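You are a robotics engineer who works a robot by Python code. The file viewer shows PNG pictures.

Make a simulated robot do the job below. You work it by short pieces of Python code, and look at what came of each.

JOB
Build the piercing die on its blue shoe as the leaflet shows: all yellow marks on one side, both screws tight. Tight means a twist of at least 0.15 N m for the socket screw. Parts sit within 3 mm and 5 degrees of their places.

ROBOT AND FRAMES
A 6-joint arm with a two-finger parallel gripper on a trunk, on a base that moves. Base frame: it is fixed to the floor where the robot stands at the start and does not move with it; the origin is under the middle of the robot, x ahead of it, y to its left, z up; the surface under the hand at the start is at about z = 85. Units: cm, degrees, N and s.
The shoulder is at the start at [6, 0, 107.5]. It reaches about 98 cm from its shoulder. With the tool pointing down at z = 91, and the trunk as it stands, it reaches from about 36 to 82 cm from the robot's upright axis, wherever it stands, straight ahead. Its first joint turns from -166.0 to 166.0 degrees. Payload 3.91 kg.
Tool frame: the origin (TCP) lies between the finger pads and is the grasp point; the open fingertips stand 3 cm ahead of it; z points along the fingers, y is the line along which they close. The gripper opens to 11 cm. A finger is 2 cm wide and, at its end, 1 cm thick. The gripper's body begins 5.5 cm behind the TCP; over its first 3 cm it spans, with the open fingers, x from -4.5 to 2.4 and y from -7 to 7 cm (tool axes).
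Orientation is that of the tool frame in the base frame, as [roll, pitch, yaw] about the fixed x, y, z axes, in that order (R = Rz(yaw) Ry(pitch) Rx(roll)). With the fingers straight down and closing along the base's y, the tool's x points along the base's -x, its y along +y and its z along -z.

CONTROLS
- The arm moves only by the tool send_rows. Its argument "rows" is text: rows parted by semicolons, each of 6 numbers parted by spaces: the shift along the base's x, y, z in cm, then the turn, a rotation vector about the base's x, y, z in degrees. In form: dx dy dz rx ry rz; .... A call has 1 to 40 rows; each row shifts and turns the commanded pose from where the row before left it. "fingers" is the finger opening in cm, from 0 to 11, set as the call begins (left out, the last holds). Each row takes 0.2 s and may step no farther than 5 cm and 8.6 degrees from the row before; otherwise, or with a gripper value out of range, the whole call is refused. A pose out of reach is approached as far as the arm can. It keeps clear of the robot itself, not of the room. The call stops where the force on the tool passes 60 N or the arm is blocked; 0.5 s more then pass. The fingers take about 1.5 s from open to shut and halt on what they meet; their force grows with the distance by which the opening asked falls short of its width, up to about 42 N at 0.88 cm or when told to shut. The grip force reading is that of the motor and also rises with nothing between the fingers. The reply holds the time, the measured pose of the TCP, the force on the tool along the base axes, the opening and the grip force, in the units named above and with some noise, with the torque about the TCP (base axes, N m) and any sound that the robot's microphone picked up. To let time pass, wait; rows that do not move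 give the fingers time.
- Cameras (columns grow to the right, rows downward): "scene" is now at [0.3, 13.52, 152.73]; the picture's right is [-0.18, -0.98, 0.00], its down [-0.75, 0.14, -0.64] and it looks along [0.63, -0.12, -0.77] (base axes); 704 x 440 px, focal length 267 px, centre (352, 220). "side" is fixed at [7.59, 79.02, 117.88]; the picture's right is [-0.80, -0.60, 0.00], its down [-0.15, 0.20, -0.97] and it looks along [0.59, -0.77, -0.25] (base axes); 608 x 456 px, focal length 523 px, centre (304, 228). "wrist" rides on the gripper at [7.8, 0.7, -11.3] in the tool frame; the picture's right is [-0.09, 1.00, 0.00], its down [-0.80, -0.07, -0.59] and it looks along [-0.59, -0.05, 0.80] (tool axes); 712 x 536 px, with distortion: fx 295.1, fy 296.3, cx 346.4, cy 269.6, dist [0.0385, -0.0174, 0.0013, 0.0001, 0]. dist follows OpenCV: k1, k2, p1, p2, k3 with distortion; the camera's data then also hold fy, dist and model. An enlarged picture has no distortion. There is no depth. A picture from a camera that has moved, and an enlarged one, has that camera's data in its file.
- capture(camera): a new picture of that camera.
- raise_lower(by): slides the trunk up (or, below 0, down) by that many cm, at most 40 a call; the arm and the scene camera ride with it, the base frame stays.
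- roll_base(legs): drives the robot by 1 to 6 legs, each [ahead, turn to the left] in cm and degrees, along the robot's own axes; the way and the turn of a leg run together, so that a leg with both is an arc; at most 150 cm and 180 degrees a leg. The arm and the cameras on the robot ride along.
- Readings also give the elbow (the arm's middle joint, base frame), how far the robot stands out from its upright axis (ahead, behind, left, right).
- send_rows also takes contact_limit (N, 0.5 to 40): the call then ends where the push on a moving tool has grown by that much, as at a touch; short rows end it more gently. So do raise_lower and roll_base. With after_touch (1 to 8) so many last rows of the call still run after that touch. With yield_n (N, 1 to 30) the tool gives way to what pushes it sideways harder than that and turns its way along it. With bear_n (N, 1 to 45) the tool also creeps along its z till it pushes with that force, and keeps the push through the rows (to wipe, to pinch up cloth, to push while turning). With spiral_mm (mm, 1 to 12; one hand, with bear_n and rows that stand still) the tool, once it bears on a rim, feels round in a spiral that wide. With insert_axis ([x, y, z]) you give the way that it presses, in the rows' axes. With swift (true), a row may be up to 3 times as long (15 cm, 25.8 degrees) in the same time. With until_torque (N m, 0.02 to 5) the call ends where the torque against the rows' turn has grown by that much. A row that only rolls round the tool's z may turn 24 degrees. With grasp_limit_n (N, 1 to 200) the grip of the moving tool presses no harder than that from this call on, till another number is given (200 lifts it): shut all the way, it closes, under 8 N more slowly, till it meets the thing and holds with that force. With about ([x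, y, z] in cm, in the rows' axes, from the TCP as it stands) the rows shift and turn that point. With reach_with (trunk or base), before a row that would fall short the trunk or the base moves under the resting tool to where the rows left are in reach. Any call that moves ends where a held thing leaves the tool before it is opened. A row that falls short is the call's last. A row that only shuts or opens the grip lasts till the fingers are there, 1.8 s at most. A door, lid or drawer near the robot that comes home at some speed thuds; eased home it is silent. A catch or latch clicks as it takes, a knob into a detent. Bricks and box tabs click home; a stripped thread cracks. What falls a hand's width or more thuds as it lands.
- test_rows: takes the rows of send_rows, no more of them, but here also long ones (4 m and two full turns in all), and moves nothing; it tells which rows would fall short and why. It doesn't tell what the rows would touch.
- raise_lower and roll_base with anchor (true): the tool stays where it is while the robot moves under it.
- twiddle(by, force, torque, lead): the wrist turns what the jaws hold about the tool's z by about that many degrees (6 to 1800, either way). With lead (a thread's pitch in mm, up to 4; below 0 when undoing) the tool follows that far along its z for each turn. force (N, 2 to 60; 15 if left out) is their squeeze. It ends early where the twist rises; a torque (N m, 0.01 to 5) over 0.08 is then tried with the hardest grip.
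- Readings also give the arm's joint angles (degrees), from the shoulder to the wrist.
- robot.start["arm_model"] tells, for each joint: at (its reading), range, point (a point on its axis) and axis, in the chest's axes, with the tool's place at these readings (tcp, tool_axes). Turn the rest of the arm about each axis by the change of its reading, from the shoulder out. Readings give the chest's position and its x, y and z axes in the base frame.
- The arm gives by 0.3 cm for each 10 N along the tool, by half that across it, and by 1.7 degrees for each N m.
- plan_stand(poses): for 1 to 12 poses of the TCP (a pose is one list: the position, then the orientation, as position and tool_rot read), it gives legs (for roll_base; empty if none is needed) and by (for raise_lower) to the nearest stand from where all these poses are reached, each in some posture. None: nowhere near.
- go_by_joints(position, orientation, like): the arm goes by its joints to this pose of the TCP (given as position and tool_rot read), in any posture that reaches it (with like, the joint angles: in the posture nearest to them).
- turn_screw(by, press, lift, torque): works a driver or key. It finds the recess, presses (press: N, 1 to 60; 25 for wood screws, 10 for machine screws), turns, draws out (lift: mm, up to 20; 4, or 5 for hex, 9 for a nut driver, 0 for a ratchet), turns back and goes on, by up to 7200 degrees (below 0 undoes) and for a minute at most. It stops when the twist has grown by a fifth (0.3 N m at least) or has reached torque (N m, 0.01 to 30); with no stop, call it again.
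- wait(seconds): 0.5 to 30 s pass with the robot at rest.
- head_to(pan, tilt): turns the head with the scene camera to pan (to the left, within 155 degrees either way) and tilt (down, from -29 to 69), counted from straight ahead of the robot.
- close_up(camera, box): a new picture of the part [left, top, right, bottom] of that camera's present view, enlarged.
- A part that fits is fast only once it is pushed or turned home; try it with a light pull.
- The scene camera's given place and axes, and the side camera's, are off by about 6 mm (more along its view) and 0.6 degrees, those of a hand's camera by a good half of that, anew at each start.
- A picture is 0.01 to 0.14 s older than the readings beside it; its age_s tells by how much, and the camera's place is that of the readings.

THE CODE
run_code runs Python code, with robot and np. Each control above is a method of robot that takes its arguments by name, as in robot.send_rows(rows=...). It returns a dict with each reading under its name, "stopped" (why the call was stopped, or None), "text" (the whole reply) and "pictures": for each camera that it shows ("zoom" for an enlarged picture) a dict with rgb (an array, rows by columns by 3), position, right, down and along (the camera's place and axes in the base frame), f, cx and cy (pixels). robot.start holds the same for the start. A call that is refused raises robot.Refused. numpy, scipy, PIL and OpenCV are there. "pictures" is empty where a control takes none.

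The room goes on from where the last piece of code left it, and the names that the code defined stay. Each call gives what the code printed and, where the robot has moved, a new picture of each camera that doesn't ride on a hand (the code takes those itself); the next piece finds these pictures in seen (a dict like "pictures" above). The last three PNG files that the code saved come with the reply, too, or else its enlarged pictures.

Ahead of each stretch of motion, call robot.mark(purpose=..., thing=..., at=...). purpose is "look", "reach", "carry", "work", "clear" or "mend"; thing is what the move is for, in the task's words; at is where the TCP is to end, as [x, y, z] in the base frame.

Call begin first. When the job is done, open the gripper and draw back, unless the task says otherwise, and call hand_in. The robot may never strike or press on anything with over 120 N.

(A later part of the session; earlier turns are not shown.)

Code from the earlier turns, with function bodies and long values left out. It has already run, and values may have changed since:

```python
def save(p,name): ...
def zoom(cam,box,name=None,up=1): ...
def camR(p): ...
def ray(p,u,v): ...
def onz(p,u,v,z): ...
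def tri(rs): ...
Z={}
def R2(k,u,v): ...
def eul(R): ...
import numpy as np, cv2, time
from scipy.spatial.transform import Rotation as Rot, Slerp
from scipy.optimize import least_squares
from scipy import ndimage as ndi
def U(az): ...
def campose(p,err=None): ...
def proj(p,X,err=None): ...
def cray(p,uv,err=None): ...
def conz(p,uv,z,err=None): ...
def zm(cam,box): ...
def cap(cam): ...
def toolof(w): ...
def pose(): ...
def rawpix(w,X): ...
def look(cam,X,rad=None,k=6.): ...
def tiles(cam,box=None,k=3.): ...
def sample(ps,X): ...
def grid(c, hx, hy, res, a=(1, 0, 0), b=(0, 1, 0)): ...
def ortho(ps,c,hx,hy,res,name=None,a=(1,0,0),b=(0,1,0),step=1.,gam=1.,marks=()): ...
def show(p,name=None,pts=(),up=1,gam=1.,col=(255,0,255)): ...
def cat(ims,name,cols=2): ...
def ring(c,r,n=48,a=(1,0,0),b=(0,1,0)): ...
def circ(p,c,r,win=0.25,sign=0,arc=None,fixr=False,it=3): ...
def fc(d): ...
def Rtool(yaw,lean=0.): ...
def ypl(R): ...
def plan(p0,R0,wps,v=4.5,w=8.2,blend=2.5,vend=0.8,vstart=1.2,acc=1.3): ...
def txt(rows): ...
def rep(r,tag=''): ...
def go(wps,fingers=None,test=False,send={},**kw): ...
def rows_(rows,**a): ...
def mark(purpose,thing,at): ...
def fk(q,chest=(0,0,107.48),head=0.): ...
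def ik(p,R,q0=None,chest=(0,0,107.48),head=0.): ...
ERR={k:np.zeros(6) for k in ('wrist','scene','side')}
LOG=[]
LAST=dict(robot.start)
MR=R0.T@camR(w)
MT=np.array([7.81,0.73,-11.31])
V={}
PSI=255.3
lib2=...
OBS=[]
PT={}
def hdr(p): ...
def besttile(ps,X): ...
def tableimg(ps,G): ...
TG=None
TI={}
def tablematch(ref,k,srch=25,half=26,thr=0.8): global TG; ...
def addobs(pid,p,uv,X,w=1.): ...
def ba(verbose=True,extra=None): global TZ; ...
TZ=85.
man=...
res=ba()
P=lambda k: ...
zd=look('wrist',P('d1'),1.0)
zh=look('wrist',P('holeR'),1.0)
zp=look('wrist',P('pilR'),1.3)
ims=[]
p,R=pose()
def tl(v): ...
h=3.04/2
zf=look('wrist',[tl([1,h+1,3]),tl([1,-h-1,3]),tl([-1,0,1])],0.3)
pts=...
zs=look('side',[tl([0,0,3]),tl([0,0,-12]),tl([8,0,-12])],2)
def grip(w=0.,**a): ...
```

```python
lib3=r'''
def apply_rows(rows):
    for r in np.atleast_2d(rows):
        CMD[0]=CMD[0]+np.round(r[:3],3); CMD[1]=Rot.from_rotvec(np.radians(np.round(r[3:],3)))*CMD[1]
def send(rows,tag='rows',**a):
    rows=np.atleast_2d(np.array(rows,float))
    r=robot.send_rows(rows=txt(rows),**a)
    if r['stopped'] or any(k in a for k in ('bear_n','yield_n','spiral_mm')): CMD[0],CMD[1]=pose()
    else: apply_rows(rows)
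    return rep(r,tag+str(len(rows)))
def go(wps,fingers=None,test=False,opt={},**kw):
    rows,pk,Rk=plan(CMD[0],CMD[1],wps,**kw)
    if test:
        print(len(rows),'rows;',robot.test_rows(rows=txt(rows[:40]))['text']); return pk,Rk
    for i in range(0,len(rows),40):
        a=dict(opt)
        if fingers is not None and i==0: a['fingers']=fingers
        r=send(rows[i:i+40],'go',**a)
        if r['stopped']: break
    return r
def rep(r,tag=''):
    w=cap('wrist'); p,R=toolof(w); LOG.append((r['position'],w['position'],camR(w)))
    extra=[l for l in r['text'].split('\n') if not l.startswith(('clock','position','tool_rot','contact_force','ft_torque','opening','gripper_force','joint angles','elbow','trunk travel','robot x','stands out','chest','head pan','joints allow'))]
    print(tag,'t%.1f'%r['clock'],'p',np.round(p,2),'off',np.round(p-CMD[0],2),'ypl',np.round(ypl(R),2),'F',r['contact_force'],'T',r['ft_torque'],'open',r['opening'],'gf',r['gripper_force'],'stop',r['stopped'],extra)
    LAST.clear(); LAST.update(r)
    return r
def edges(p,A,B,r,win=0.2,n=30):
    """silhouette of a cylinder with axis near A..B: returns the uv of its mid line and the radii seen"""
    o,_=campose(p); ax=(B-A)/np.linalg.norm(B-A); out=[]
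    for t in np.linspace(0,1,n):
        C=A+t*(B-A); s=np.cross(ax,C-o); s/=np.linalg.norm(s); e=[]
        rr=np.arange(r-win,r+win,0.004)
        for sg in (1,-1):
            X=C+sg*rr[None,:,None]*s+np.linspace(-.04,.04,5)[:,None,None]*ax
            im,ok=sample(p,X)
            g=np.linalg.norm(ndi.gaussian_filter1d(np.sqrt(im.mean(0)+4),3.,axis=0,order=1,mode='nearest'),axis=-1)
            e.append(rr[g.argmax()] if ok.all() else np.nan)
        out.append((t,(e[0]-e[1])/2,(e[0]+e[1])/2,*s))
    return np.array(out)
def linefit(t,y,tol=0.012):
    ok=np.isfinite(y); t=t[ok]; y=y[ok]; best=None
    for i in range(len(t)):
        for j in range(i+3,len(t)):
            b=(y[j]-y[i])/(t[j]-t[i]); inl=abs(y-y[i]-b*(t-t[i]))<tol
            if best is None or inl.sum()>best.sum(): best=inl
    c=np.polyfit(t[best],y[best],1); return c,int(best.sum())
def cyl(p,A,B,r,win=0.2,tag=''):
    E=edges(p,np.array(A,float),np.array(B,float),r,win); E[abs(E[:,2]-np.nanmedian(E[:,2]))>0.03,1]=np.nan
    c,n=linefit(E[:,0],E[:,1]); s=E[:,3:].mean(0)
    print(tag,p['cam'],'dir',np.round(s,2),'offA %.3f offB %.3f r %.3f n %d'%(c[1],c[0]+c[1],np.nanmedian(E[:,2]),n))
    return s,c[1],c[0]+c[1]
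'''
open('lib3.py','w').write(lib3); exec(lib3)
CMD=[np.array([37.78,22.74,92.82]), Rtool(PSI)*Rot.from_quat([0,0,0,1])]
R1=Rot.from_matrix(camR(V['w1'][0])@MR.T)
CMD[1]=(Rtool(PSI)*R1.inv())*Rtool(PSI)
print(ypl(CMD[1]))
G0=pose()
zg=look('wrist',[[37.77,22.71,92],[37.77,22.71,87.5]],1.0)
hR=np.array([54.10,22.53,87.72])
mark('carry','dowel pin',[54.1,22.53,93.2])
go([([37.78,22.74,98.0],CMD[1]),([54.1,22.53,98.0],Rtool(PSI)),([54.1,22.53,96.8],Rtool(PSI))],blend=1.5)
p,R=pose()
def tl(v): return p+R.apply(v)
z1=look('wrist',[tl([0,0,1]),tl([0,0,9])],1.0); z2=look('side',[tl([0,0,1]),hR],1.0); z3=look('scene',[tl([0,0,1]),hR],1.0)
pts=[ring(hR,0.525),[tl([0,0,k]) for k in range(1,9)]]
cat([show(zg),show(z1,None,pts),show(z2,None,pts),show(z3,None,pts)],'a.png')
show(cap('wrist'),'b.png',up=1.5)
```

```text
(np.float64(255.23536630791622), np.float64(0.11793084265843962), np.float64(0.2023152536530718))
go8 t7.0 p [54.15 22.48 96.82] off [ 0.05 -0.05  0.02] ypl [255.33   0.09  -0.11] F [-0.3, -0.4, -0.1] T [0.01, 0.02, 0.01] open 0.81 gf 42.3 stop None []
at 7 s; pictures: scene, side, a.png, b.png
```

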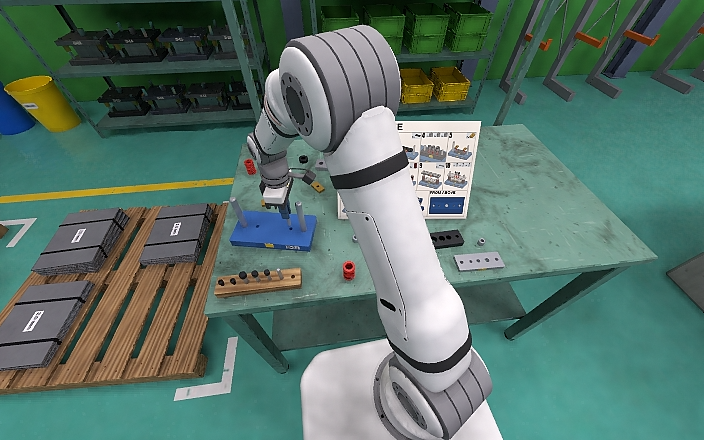

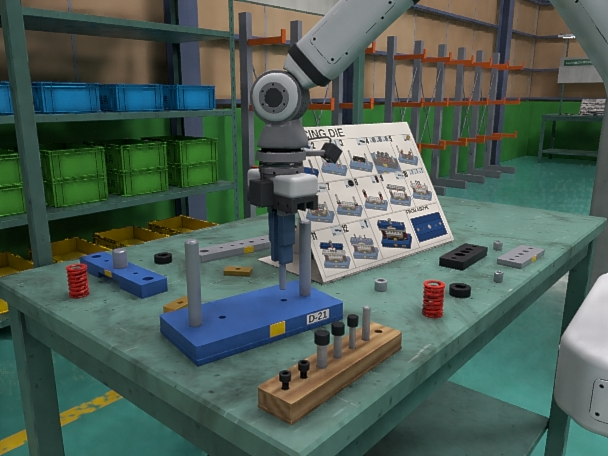

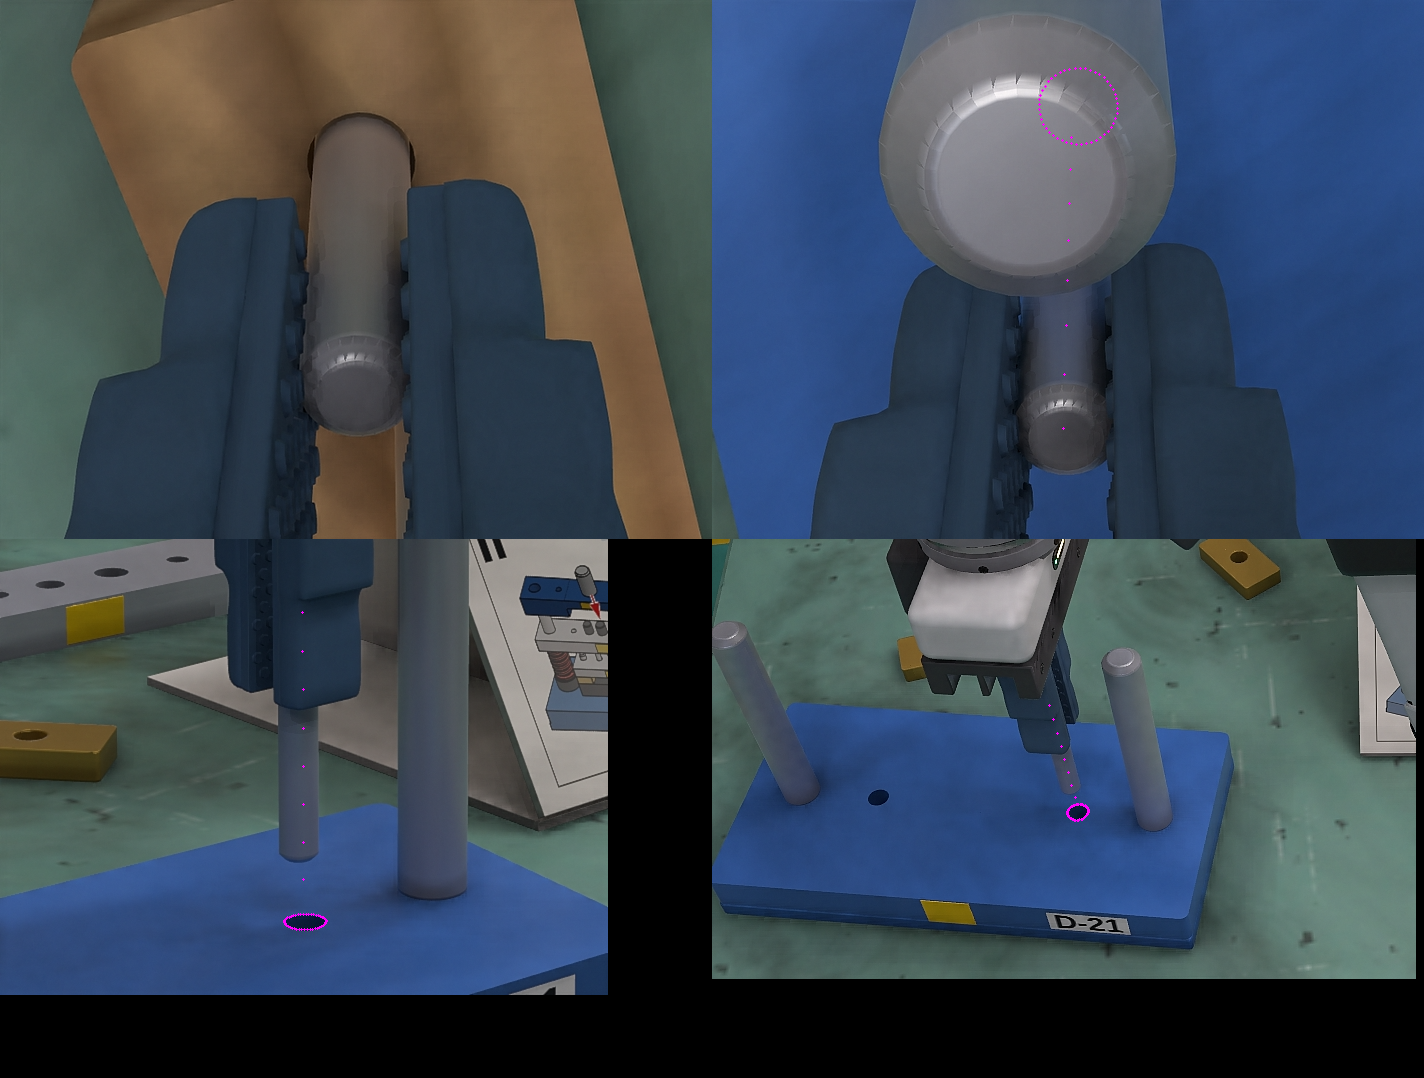

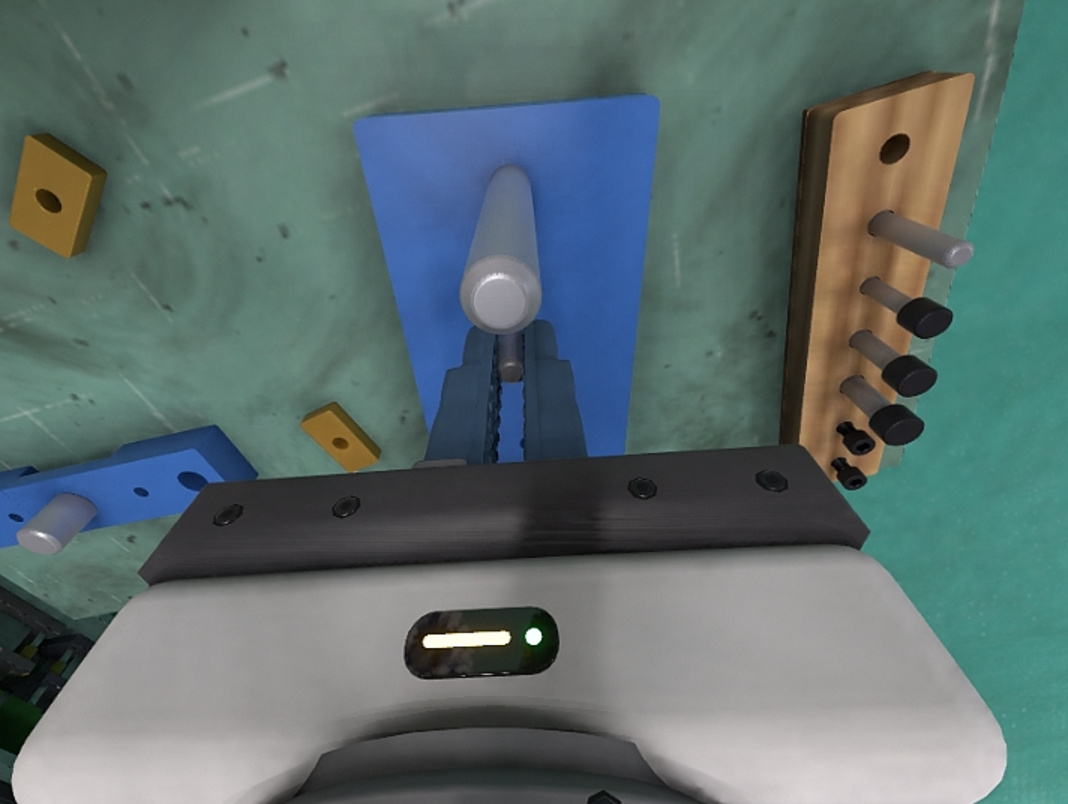

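```python
V['w2']=tiles('wrist',k=3)
tablematch('w0','w2'); tablematch('w1','w2'); tablematch('sc0','w2')
zp=look('wrist',P('pilR'),1.3)
c=circ(zp,P('pilR')-[0,0,0.3],0.9,win=0.3); print(fc(c))
zsd=look('side',[tl([0,0,3]),hR],0.8); zsc=look('scene',[tl([0,0,3]),hR],0.8)
for z in (zsd,zsc):
    c=circ(z,hR,0.525); print(fc(c)); addobs('holeR',z,c['uv'],None,2.)
res=ba()
for k in ('holeR','holeL','pilR','pilL','d1','d2'): print(k,res[k])
hR=P('holeR')
for z in (zsd,zsc):
    print(fc(circ(z,hR,0.525)))
    cyl(z,[hR[0],hR[1],92.6],[hR[0],hR[1],89.8],0.5,win=0.3)
ims=[]
for k in ('pilR',):
    ims.append(ortho(zp,P(k),1.5,1.5,0.006,step=0.5,marks=[(P(k),0.55)],gam=0.7))
cat([show(zsd),show(zsc)]+ims,'a.png')
```

```text
w0 w2 42 matches; shift [-0.098 -0.03   0.   ] sd [0.029 0.023 0.   ]
w1 w2 12 matches; shift [-0.065 -0.015  0.   ] sd [0.038 0.024 0.   ]
sc0 w2 48 matches; shift [-0.067 -0.03   0.   ] sd [0.04  0.019 0.   ]
[52.901 18.665 99.161] r0.915 n74 e0.005
[54.069 22.583 87.72 ] r0.518 n86 e0.008
[54.116 22.544 87.72 ] r0.512 n81 e0.010
wrist [ 0.237  0.068 -0.321  0.096 -0.061  0.03 ] sd [0.017 0.043 0.057 0.025 0.02  0.02 ] med res 0.0063
scene [-0.514 -0.097  0.925  0.121  0.454  0.099] sd [0.047 0.059 0.06  0.028 0.029 0.023] med res 0.0103
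side [ 0.063  0.262 -0.326  0.195  0.173 -0.118] sd [0.048 0.078 0.048 0.023 0.03  0.016] med res 0.0078
TZ 84.995 sd 0.069
holeR (array([54.036, 22.39 , 87.8  ]), array([0.022, 0.013, 0.031, 0.005, 0.01 , 0.016]))
holeL (array([56.891, 32.384, 87.8  ]), array([0.01 , 0.018, 0.016]))
pilR (array([52.949, 18.531, 99.52 ]), array([0.073, 0.018, 0.023]))
pilL (array([57.926, 36.188, 99.503]), array([0.068, 0.051, 0.004]))
d1 (array([37.766, 22.584, 91.95 ]), array([0.027, 0.017, 0.008]))
d2 (array([37.923, 25.6  , 91.938]), array([0.024, 0.021]))
[54.02 22.41 87.8 ] r0.517 n84 e0.007
 side dir [-0.77 -0.63  0.  ] offA -0.129 offB -0.148 r 0.496 n 30
[54.056 22.4   87.8  ] r0.512 n84 e0.011
 scene dir [ 0.16 -0.99  0.  ] offA -0.002 offB -0.013 r 0.496 n 26
at 7 s; pictures: a.png
```

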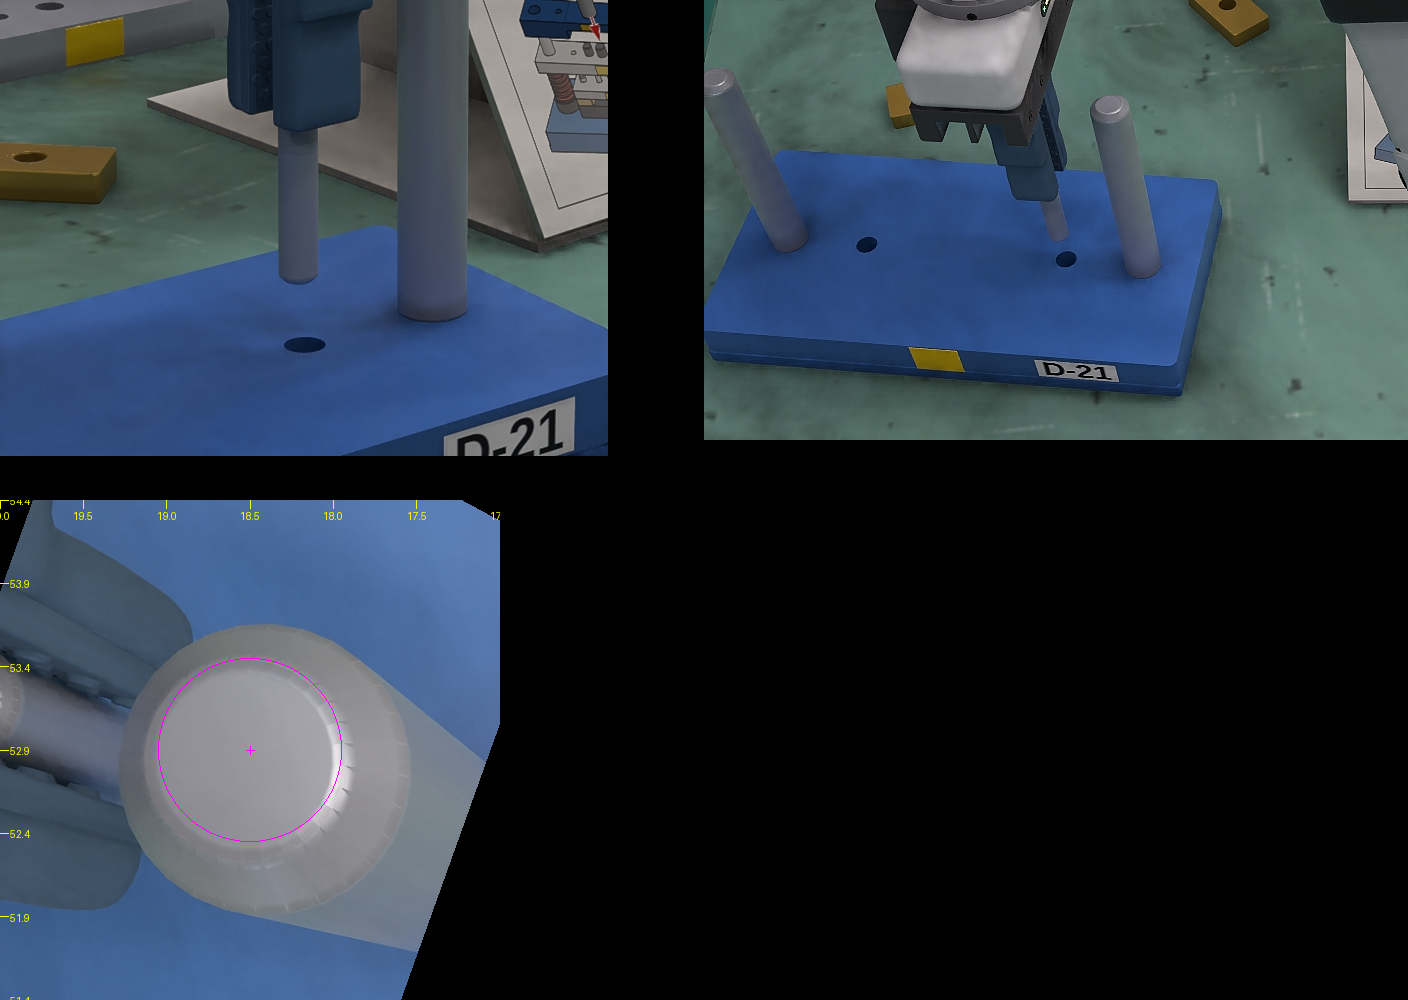

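```python
mark('carry','dowel pin',[54.0,22.45,93.0])
rows=[[-0.16,-0.04,-0.5,0,0,0],[0,0,-0.5,0,0,0]]+[[0,0,-0.3,0,0,0]]*11
r=send(rows,contact_limit=8)
p,R=pose()
show(look('side',[p-[0,0,2],hR],1.5),'a.png')
```

```text
rows13 t10.1 p [54.09 22.52 93.42] off [0. 0. 0.] ypl [255.21   0.09  -0.12] F [1.5, -0.6, 0.8] T [-0.01, -0.03, 0.0] open 0.81 gf 42.4 stop stopped in row 13: the force on the tool changed by as much as was asked; the commanded pose now lies on the row's line, as far along as the tool got ["stopped in row 13: the force on the tool changed by as much as was asked; the commanded pose now lies on the row's line, as far along as the tool got"]
at 10 s; pictures: scene, side, a.png
```

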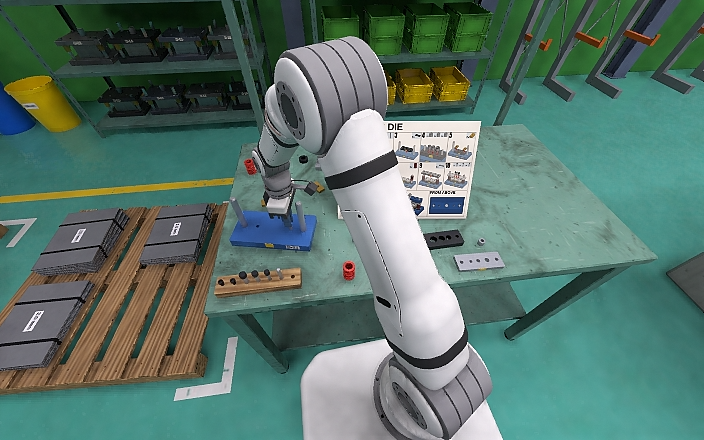

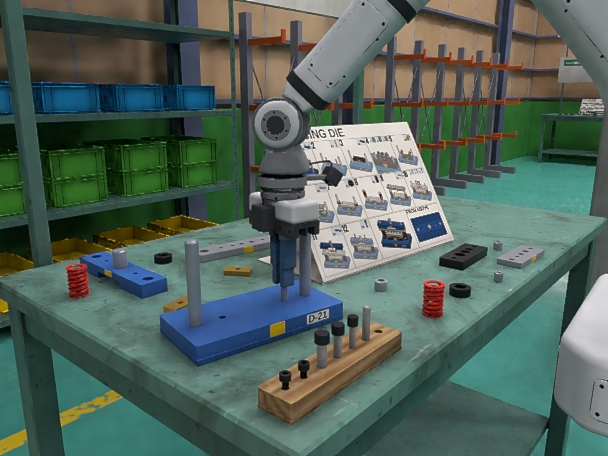

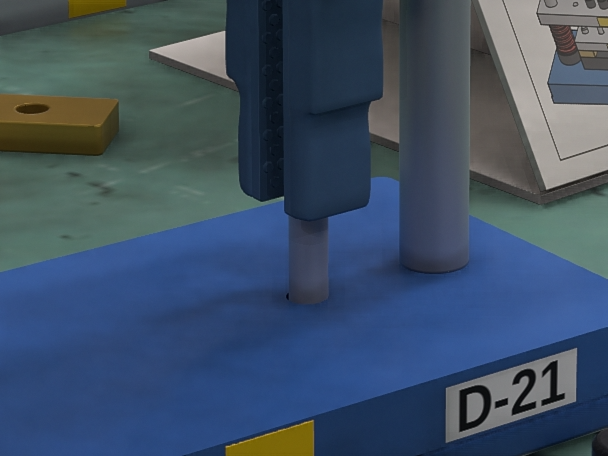

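```python
lib4=r'''
def send(rows,tag='rows',**a):
    rows=np.atleast_2d(np.array(rows,float))
    r=robot.send_rows(rows=txt(rows),**a)
    if any(k in a for k in ('bear_n','yield_n','spiral_mm')): CMD[0],CMD[1]=pose()
    elif r['stopped']:
        p,R=pose()
        if "row's line" in r['stopped']:
            best=None; c=CMD[0].copy(); Rc=CMD[1]
            for row in rows:
                for t in np.linspace(0,1,51):
                    q=c+t*row[:3]; Rq=Rot.from_rotvec(np.radians(t*row[3:]))*Rc
                    e=np.linalg.norm(q-p)+2*(Rq*R.inv()).magnitude()
                    if best is None or e<best[0]: best=(e,q,Rq)
                c=q; Rc=Rq
            CMD[0],CMD[1]=best[1],best[2]
        else: CMD[0],CMD[1]=p,R
        r=dict(r); r['text']=r['text'].replace(r['stopped'],''); r['stopped']=r['stopped'].split('; the commanded')[0]
    else: apply_rows(rows)
    return rep(r,tag+str(len(rows)))
def tl(v):
    return TP[0]+TP[1].apply(v)
TP=[None,None]
def upd():
    TP[0],TP[1]=pose(); return TP[0],TP[1]
'''
open('lib4.py','w').write(lib4); exec(lib4)
CMD[0]=np.array([53.94,22.49,93.42]); CMD[1]=Rtool(PSI)
d2=P('d2')
mark('clear','dowel pin',[53.94,22.49,97])
grip(2.8)
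mark('reach','second dowel pin',[d2[0],d2[1],93.95])
go([([53.94,22.49,97.5],Rtool(PSI)),([d2[0],d2[1],97.5],Rtool(PSI)),([d2[0],d2[1],96.3],Rtool(PSI))],blend=1.5)
zd=look('wrist',d2,1.0)
c=circ(zd,d2-[0,0,0.15],0.5,win=0.15); print(fc(c))
zs=look('side',[hR,hR+[0,0,4.6]],1.0)
cyl(zd,d2-[0,0,0.8],d2-[0,0,3],0.5)
cat([ortho(zd,d2,1.5,1.5,0.006,step=0.5,marks=[(d2,0.3)],gam=0.7),show(zs,None,[ring(hR+[0,0,4.6],0.3)])],'a.png')
```

```text
grip t10.9 p [53.98 22.44 93.44] off [ 0.04 -0.05  0.02] ypl [255.34   0.04  -0.11] F [0.4, -0.5, 0.3] T [-0.02, 0.03, 0.01] open 2.82 gf 0.0 stop None ['mean force: [0.19, 0.3, 0.42]']
go8 t12.9 p [38.05 25.52 96.22] off [ 0.12 -0.08 -0.08] ypl [255.28   0.06  -0.06] F [-0.2, 0.2, -0.3] T [0.01, 0.0, -0.01] open 2.82 gf 0.0 stop None []
[37.893 25.569 91.788] r0.508 n72 e0.007
 wrist dir [ 0.93 -0.36  0.  ] offA -0.018 offB -0.017 r 0.502 n 30
at 13 s; pictures: scene, side, a.png
```

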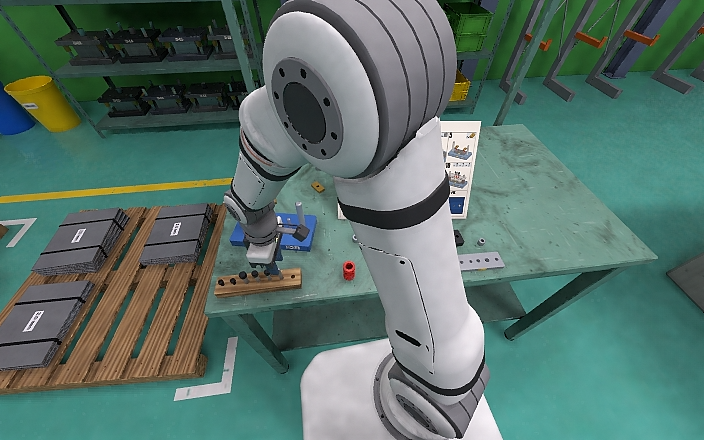

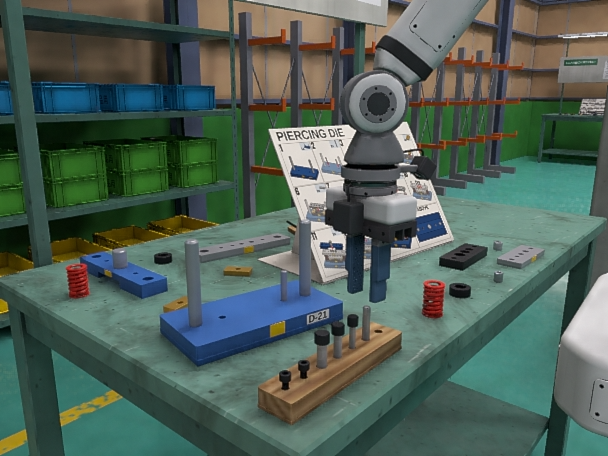

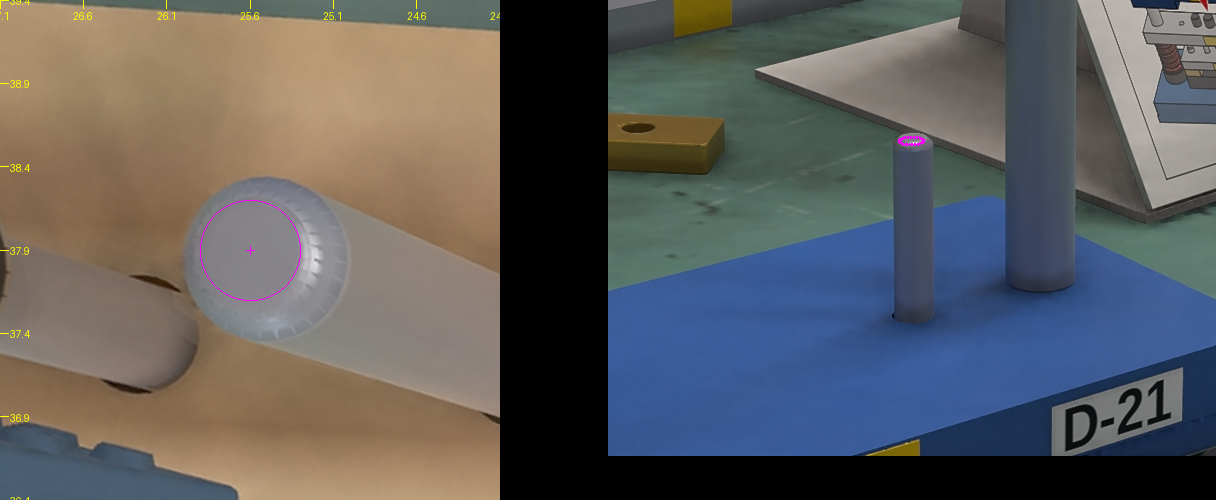

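```python
mark('reach','second dowel pin',[37.9,25.6,94.0])
go([([37.84,25.66,94.0],Rtool(PSI))])
grip(0.)
hL=P('holeL')
mark('carry','second dowel pin',[hL[0],hL[1],94.5])
go([([37.84,25.66,98.6],Rtool(PSI)),([hL[0],hL[1],98.6],Rtool(PSI)),([hL[0],hL[1],97.3],Rtool(PSI))],blend=1.3)
p,R=upd()
zsd=look('side',[tl([0,0,3]),hL],0.8); zsc=look('scene',[tl([0,0,3]),hL],0.8); zw=look('wrist',[tl([0,0,2]),hL],0.8)
for z in (zsd,zsc,zw):
    print(fc(circ(z,hL,0.525)))
    cyl(z,[hL[0],hL[1],93.2],[hL[0],hL[1],89.4],0.5,win=0.3)
cat([show(z,None,[ring(hL,0.525)]) for z in (zsd,zsc,zw)],'a.png')
```

```text
go3 t14.0 p [37.91 25.59 94.09] off [ 0.07 -0.07  0.09] ypl [255.32   0.12  -0.06] F [-0.9, -0.4, 0.0] T [0.02, 0.01, 0.02] open 2.82 gf 0.0 stop None []
grip t14.8 p [37.93 25.59 94.06] off [ 0.09 -0.07  0.06] ypl [255.32   0.12  -0.07] F [1.0, -0.7, -0.4] T [0.0, 0.02, 0.03] open 0.84 gf 41.8 stop None ['mean force: [0.14, -0.48, 0.01]']
go9 t17.1 p [57.06 32.24 97.3 ] off [ 0.17 -0.14 -0.  ] ypl [255.3    0.11  -0.14] F [-0.5, 0.9, -0.4] T [0.0, -0.02, 0.02] open 0.84 gf 41.2 stop None []
[56.871 32.407 87.8  ] r0.516 n81 e0.008
 side dir [-0.69 -0.73  0.  ] offA 0.080 offB 0.099 r 0.492 n 30
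[56.902 32.4   87.8  ] r0.512 n76 e0.011
 scene dir [ 0.31 -0.95  0.  ] offA 0.154 offB 0.124 r 0.503 n 26
[57.067 32.469 87.8  ] r0.524 n51 e0.004
 wrist dir [ 0.94 -0.35  0.  ] offA 0.207 offB 0.188 r 0.502 n 22
at 17 s; pictures: scene, side, a.png
```

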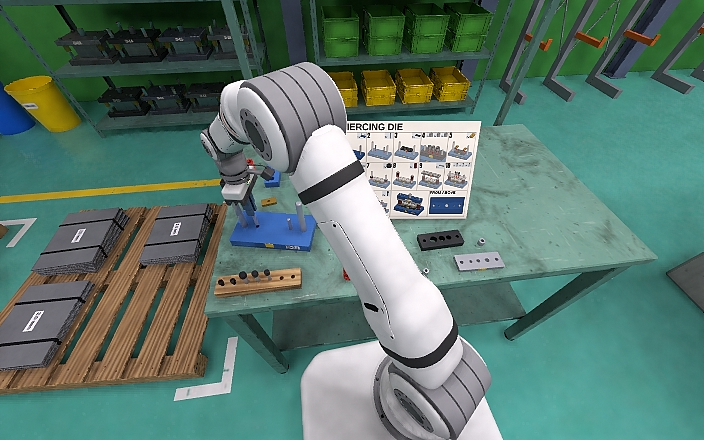

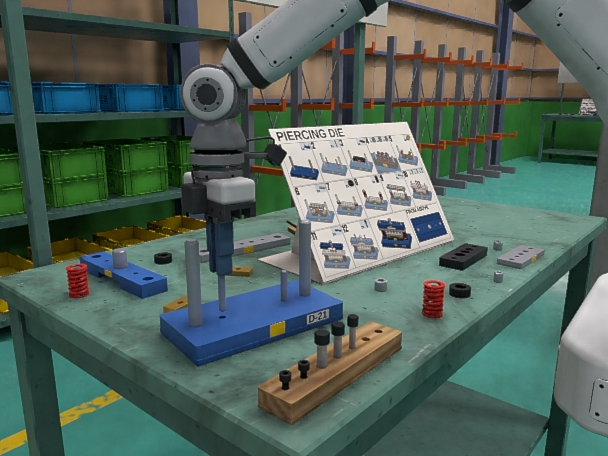

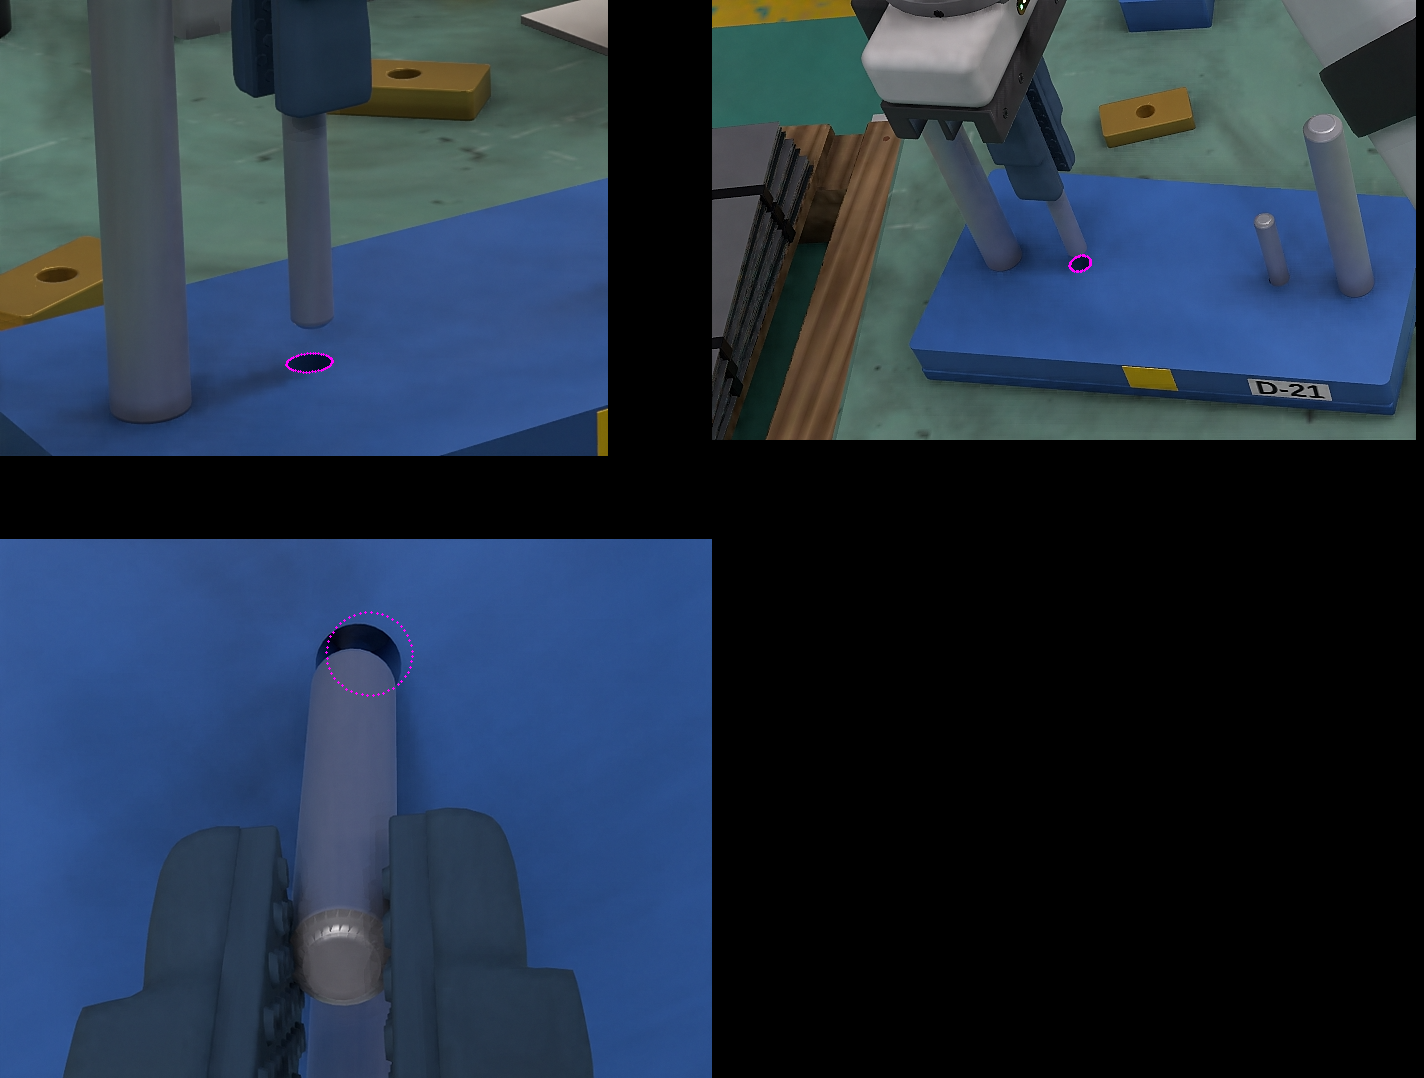

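```python
for a,b,c in LOG:
    R_=c@MR.T; print(np.round(np.array(a)-(b-R_@MT),2))
V['w3']=tiles('wrist',k=3)
n0=len(OBS); PTk=dict(PT)
tablematch('w0','w3'); tablematch('w2','w3'); tablematch('sc0','w3'); tablematch('sc0','w2'); tablematch('sc0','w1'); tablematch('sc0','w0')
print(hdr(cap('scene')))
print(fc(circ(look('wrist',hL,1.),hL,0.525)))
print(pose()[0],LAST['joint angles'],fk(LAST['joint angles'])[0])
```

```text
[-0.06  0.04  0.15]
[-0.05 -0.11  0.  ]
[-0.05 -0.1   0.  ]
[0.06 0.11 0.06]
[-0.13  0.01 -0.  ]
[-0.09  0.03 -0.05]
[-0.09  0.21  0.11]
[0.05 0.01 0.05]
[0.05 0.01 0.05]
[-0.12  0.05 -0.11]
w0 w3 45 matches; shift [0.196 0.099 0.   ] sd [0.051 0.024 0.   ]
w2 w3 31 matches; shift [0.213 0.06  0.   ] sd [0.04  0.044 0.   ]
sc0 w3 54 matches; shift [0.259 0.092 0.   ] sd [0.075 0.039 0.   ]
sc0 w2 49 matches; shift [-0.006  0.005  0.   ] sd [0.03 0.02 0.  ]
sc0 w1 28 matches; shift [0.015 0.008 0.   ] sd [0.02  0.024 0.   ]
sc0 w0 71 matches; shift [-0.    -0.001  0.   ] sd [0.022 0.019 0.   ]
{'position': array([  0.31,  13.53, 152.73]), 'right': array([-0.183, -0.983,  0.   ]), 'down': array([-0.754,  0.14 , -0.642]), 'along': array([ 0.631, -0.117, -0.767]), 'f': 266.6, 'cx': 352.0, 'cy': 220.0, 'age_s': 0.029, 'cam': 'scene'}
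[57.067 32.469 87.8  ] r0.524 n52 e0.005
[57.061 32.244 97.298] [-32.4, 38.7, 0.0, 87.0, 0.0, 54.2, -43.0] [56.867 32.278 97.332]
at 17 s; pictures: 195_zoom.png, 196_zoom.png, 199_zoom.png
```

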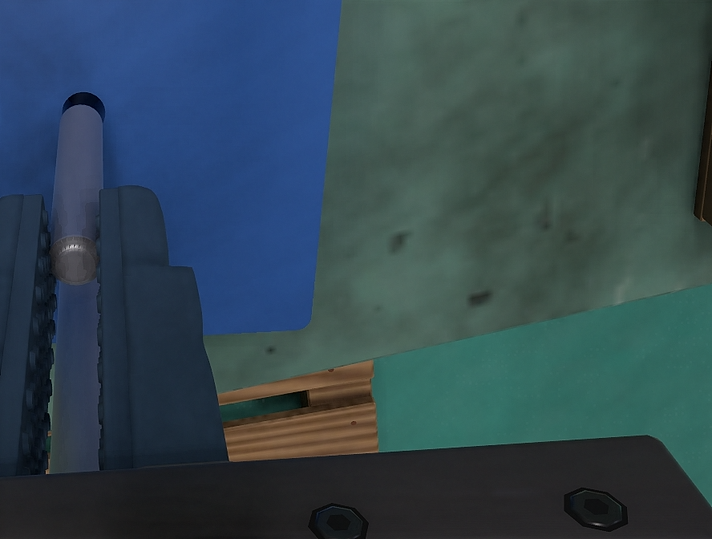

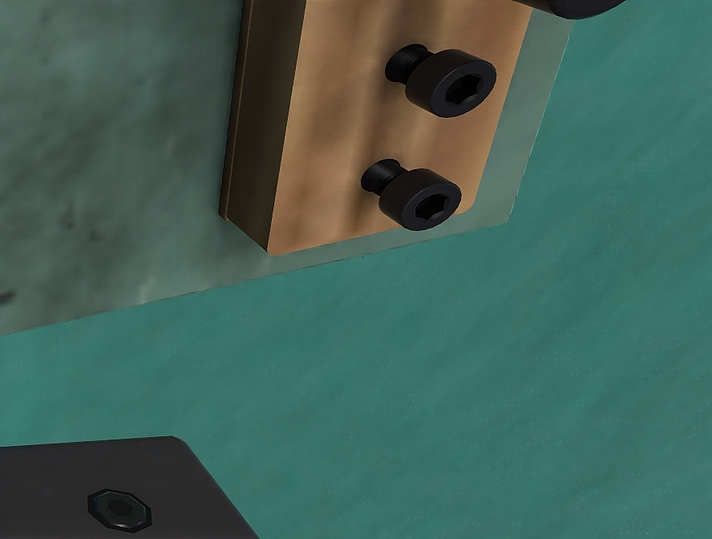

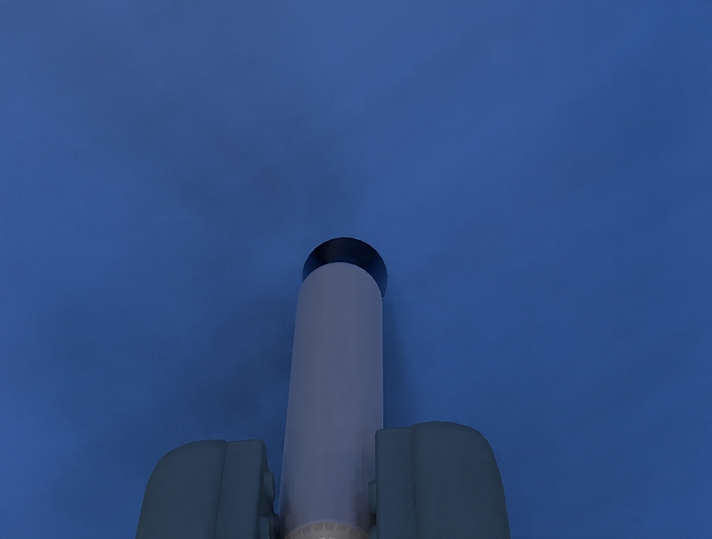

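```python
lib5=r'''
DV={}
def vkey(p): return tuple(np.round(p['position'],2))+tuple(np.round(p['along'],3)) if p['cam']=='wrist' else None
def campose(p,err=None):
    e=ERR[p['cam']] if err is None else err
    R=camR(p); o=np.array(p['position'],float)
    o,R=o+R@e[:3], R@Rot.from_rotvec(np.radians(e[3:])).as_matrix()
    d=DV.get(vkey(p))
    if d is not None: o=o+d[:3]; R=Rot.from_rotvec(np.radians(d[3:])).as_matrix()@R
    return o,R
def truetool(w):
    o,R=campose(w); e=ERR['wrist']; Rn=R@Rot.from_rotvec(np.radians(e[3:])).as_matrix().T; on=o-Rn@e[:3]
    Rt=Rn@MR.T; return on-Rt@MT,Rot.from_matrix(Rt)
def pose(): return truetool(cap('wrist'))
VC={}  # view key -> (header, commanded pose)
def ba(verbose=True,scmd=0.06):
    global TZ
    ids=list(PT); ix={k:i for i,k in enumerate(ids)}; cams=['wrist','scene','side']
    vk=[vkey(o[1]) for o in OBS]; vs=list(dict.fromkeys(k for k in vk if k)); vi=np.array([vs.index(k) if k else len(vs) for k in vk])
    pi=np.array([ix[o[0]] for o in OBS]); ci=np.array([cams.index(o[1]['cam']) for o in OBS])
    R0=np.array([camR(o[1]) for o in OBS]); o0=np.array([o[1]['position'] for o in OBS],float)
    dc=np.array([[(o[2][0]-o[1]['cx'])/o[1]['f'],(o[2][1]-o[1]['cy'])/o[1]['f'],1] for o in OBS]); dc/=np.linalg.norm(dc,axis=1,keepdims=True)
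    X0=np.array([PT[k][0] for k in ids]); tab=np.array([PT[k][1] for k in ids])
    dist=np.linalg.norm(X0[pi]-o0,axis=1); wt=np.array([o[3] for o in OBS])/(0.008+dist*0.0003)
    def solve(x):
        E=x[:18].reshape(3,6); dR=Rot.from_rotvec(np.radians(E[:,3:])).as_matrix(); D=np.r_[x[19:],np.zeros(6)].reshape(-1,6); DR=Rot.from_rotvec(np.radians(D[:,3:])).as_matrix()
        o=o0+np.einsum('nij,nj->ni',R0,E[ci,:3])+D[vi,:3]; d=(DR[vi]@R0@dR[ci]@dc[...,None])[...,0]
        P=(np.eye(3)-d[:,:,None]*d[:,None,:]); W=P*(wt**2)[:,None,None]
        A=np.zeros((len(ids),3,3)); b=np.zeros((len(ids),3)); np.add.at(A,pi,W); np.add.at(b,pi,np.einsum('nij,nj->ni',W,o))
        A[tab,2,2]+=1e8; b[tab,2]+=1e8*x[18]; A+=np.eye(3)*1e-3; b+=X0*1e-3
        X=np.linalg.solve(A,b[...,None])[...,0]
        return X,np.einsum('nij,nj->ni',P,X[pi]-o)
    sig=np.r_[.25,.25,.35,.3,.3,.3, .45,.45,.7,.5,.5,.5, .45,.45,.7,.5,.5,.5]
    def setx(x):
        for i,c in enumerate(cams): ERR[c]=x[6*i:6*i+6].copy()
        for i,k in enumerate(vs): DV[k]=x[19+6*i:25+6*i].copy()
    def f(x):
        X,e=solve(x); e=e*wt[:,None]; n=np.linalg.norm(e,axis=1); e=e*(np.sqrt(np.log1p((n/1.5)**2))*1.5/(n+1e-9))[:,None]
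        setx(x); ex=[]
        for k in vs:
            if k in VC:
                p,R=truetool(VC[k][0]); ex+=list((p-VC[k][1])/scmd)+list(np.degrees((R*VC[k][2].inv()).as_rotvec())/0.12)
        for g in EXTRA: ex+=list(g(X,ix))
        return np.r_[e.ravel(),x[:18]/sig,(x[18]-85)/0.03,x[19:]/np.tile([.08,.08,.08,.1,.1,.1],len(vs)),ex]
    x=np.r_[ERR['wrist'],ERR['scene'],ERR['side'],TZ,np.concatenate([DV.get(k,np.zeros(6)) for k in vs])]
    s=least_squares(f,x,x_scale=0.1,max_nfev=25); x=s.x; X,e=solve(x); setx(x)
    sd=np.sqrt(np.diag(np.linalg.inv(s.jac.T@s.jac)))
    TZ=x[18]; TI.clear()
    for k in ids: PT[k][0]=X[ix[k]]
    n=np.linalg.norm(e,axis=1)
    if verbose:
        for i,c in enumerate(cams): print(c,np.round(ERR[c],3),'sd',np.round(sd[6*i:6*i+6],3),'med res',np.round(np.median(n[ci==i]),4))
        print('TZ %.3f'%TZ)
        for k in vs:
            if k in VC:
                p,R=truetool(VC[k][0]); print('view',np.round(DV[k],3),'true-cmd',np.round(p-VC[k][1],3),np.round(np.degrees((R*VC[k][2].inv()).as_rotvec()),2))
    return {k:(np.round(X[ix[k]],3),np.round(n[pi==ix[k]],3)) for k in ids if not PT[k][1]}
EXTRA=[]
def regview(name,p=None,R=None):
    h=hdr(V[name][0]); VC[vkey(h)]=(h,np.array(CMD[0] if p is None else p,float),CMD[1] if R is None else R)
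'''
open('lib5.py','w').write(lib5); exec(lib5)
print({vkey(t) for t in V['w3']},vkey(cap('wrist')))
regview('w0',[47.7,0,120.15],Rtool(180)); regview('w1',[37.7,23.0,98.5],Rtool(PSI)); regview('w2',[54.1,22.53,96.8],Rtool(PSI)); regview('w3')
zw=look('wrist',hL,1.); addobs('holeL',zw,circ(zw,hL,0.525)['uv'],None,2.)
for z in (zsd,zsc): addobs('holeL',z,circ(z,hL,0.525)['uv'],None,2.)
res=ba()
for k in ('holeR','holeL','pilR','pilL','d1','d2'): print(k,res[k])
```

```text
{(np.float64(54.34), np.float64(24.86), np.float64(108.59), np.float64(0.202), np.float64(0.56), np.float64(-0.803))} (np.float64(54.34), np.float64(24.86), np.float64(108.59), np.float64(0.202), np.float64(0.56), np.float64(-0.803))
wrist [ 0.22   0.091 -0.348  0.087  0.016  0.017] sd [0.047 0.048 0.041 0.037 0.04  0.036] med res 0.0036
scene [-0.519 -0.074  0.859  0.126  0.404  0.094] sd [0.048 0.048 0.082 0.021 0.028 0.036] med res 0.0079
side [ 0.058  0.245 -0.485  0.181  0.143 -0.12 ] sd [0.072 0.045 0.094 0.019 0.041 0.017] med res 0.0074
TZ 84.999
view [-0.023  0.048 -0.024  0.001  0.006 -0.035] true-cmd [ 0.026 -0.027 -0.025] [ 0.    0.01 -0.03]
view [-0.05   0.008  0.022  0.095 -0.01   0.009] true-cmd [-0.057 -0.003  0.081] [-0.07 -0.18  0.07]
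view [ 0.055  0.077  0.024 -0.016  0.1   -0.005] true-cmd [0.085 0.026 0.041] [ 0.05 -0.03  0.02]
view [-0.119  0.045 -0.053 -0.053  0.127  0.019] true-cmd [ 0.02  -0.106 -0.069] [ 0.02 -0.04  0.02]
holeR (array([54.026, 22.482, 87.805]), array([0.019, 0.012, 0.034, 0.006, 0.009, 0.015]))
holeL (array([56.886, 32.495, 87.801]), array([0.015, 0.022, 0.013, 0.001, 0.007, 0.011]))
pilR (array([52.936, 18.61 , 99.531]), array([0.072, 0.028, 0.02 ]))
pilL (array([57.914, 36.29 , 99.52 ]), array([0.071, 0.056, 0.004]))
d1 (array([37.728, 22.658, 91.958]), array([0.016, 0.004, 0.003]))
d2 (array([37.897, 25.682, 91.948]), array([0.026, 0.023]))
at 17 s; pictures: 203_zoom.png
```

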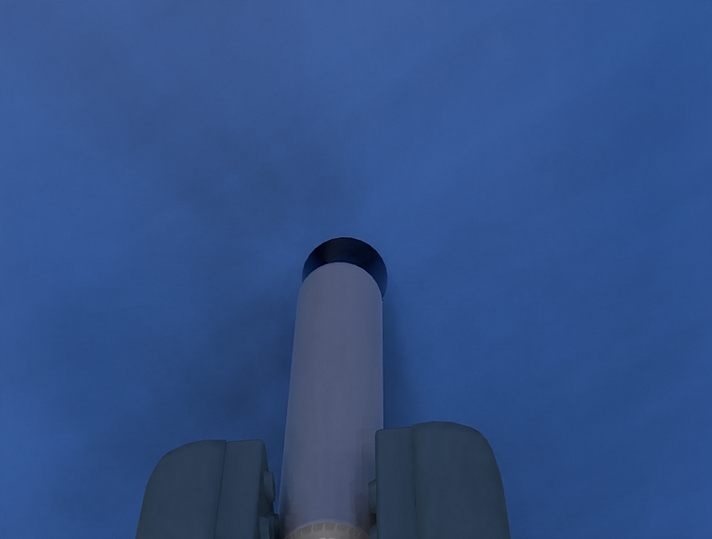

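```python
mark('carry','second dowel pin',[56.89,32.5,94.5])
rows=[[0,0.13,-0.45,0,0,0]]+[[0,0,-0.35,0,0,0]]*6+[[0,0,-0.18,0,0,0]]*4
r=send(rows,contact_limit=6)
p,R=upd()
cat([show(look('side',[p-[0,0,2],hL],1.5)),show(look('side',[p+[0,0,6],P('pilL')],2))],'a.png')
```

```text
rows11 t19.9 p [56.99 32.34 94.57] off [ 0.09 -0.17  0.  ] ypl [255.35   0.08  -0.06] F [-0.3, -0.8, 1.8] T [0.0, 0.02, -0.01] open 0.84 gf 41.9 stop stopped in row 11: the force on the tool changed by as much as was asked ['']
at 20 s; pictures: scene, side, a.png
```

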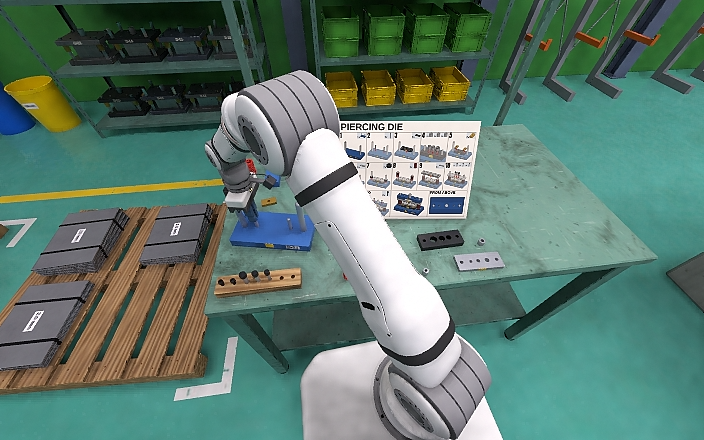

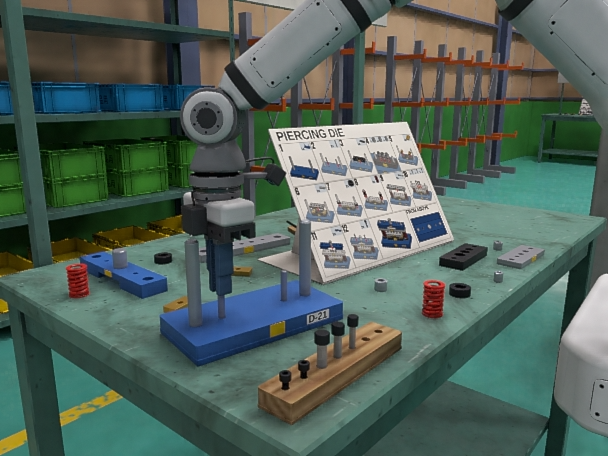

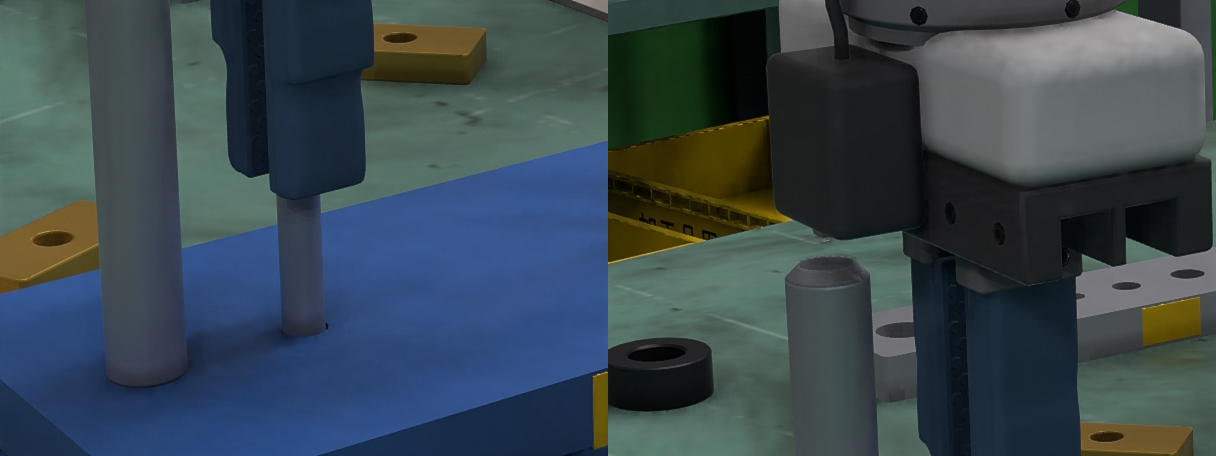

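```python
mark('clear','second dowel pin',[56.9,32.5,97])
grip(2.8)
dc=(P('die1')+P('die2'))/2; dv=P('die1')-P('die2'); az=np.degrees(np.arctan2(dv[1],dv[0])); print(dc,az,np.linalg.norm(dv))
mark('reach','die block',[dc[0],dc[1],88.3])
c=CMD[0]
go([([c[0],c[1],98.0],Rtool(PSI)),([44,24,99],Rtool(PSI+3)),([dc[0],dc[1],96],Rtool(az+180)),([dc[0],dc[1],93],Rtool(az+180))],fingers=7.0,blend=2.0)
V['w4']=tiles('wrist',k=3); regview('w4')
tablematch('w0','w4'); tablematch('sc0','w4')
show(cap('wrist'),'a.png',up=1.5)
zs=look('side',[P('holeL')+[0,0,5],P('holeR')+[0,0,5],P('holeL')],1.)
show(zs,'b.png',[ring(P('holeL')+[0,0,4.7],0.3),ring(P('holeR')+[0,0,4.7],0.3)],up=2)
```

```text
grip t20.6 p [57.   32.35 94.53] off [ 0.11 -0.17 -0.04] ypl [255.35   0.05  -0.04] F [-0.4, 0.0, -0.1] T [-0.01, -0.04, 0.02] open 2.86 gf 0.1 stop None ['mean force: [0.19, -0.09, 0.72]']
[ 42.699 -21.793  86.818] 88.07635296353438 10.412845307421135
go18 t24.6 p [ 42.74 -21.66  92.95] off [ 0.05  0.13 -0.06] ypl [268.04   0.08   0.22] F [0.2, -1.3, 0.1] T [-0.02, 0.0, -0.04] open 7.0 gf 0.1 stop None []
w0 w4 6 matches; shift [0.039 0.074 0.   ] sd [0.135 0.049 0.   ]
sc0 w4 5 matches; shift [-0.023  0.11   0.   ] sd [0.064 0.038 0.   ]
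at 25 s; pictures: scene, side, a.png, b.png
```

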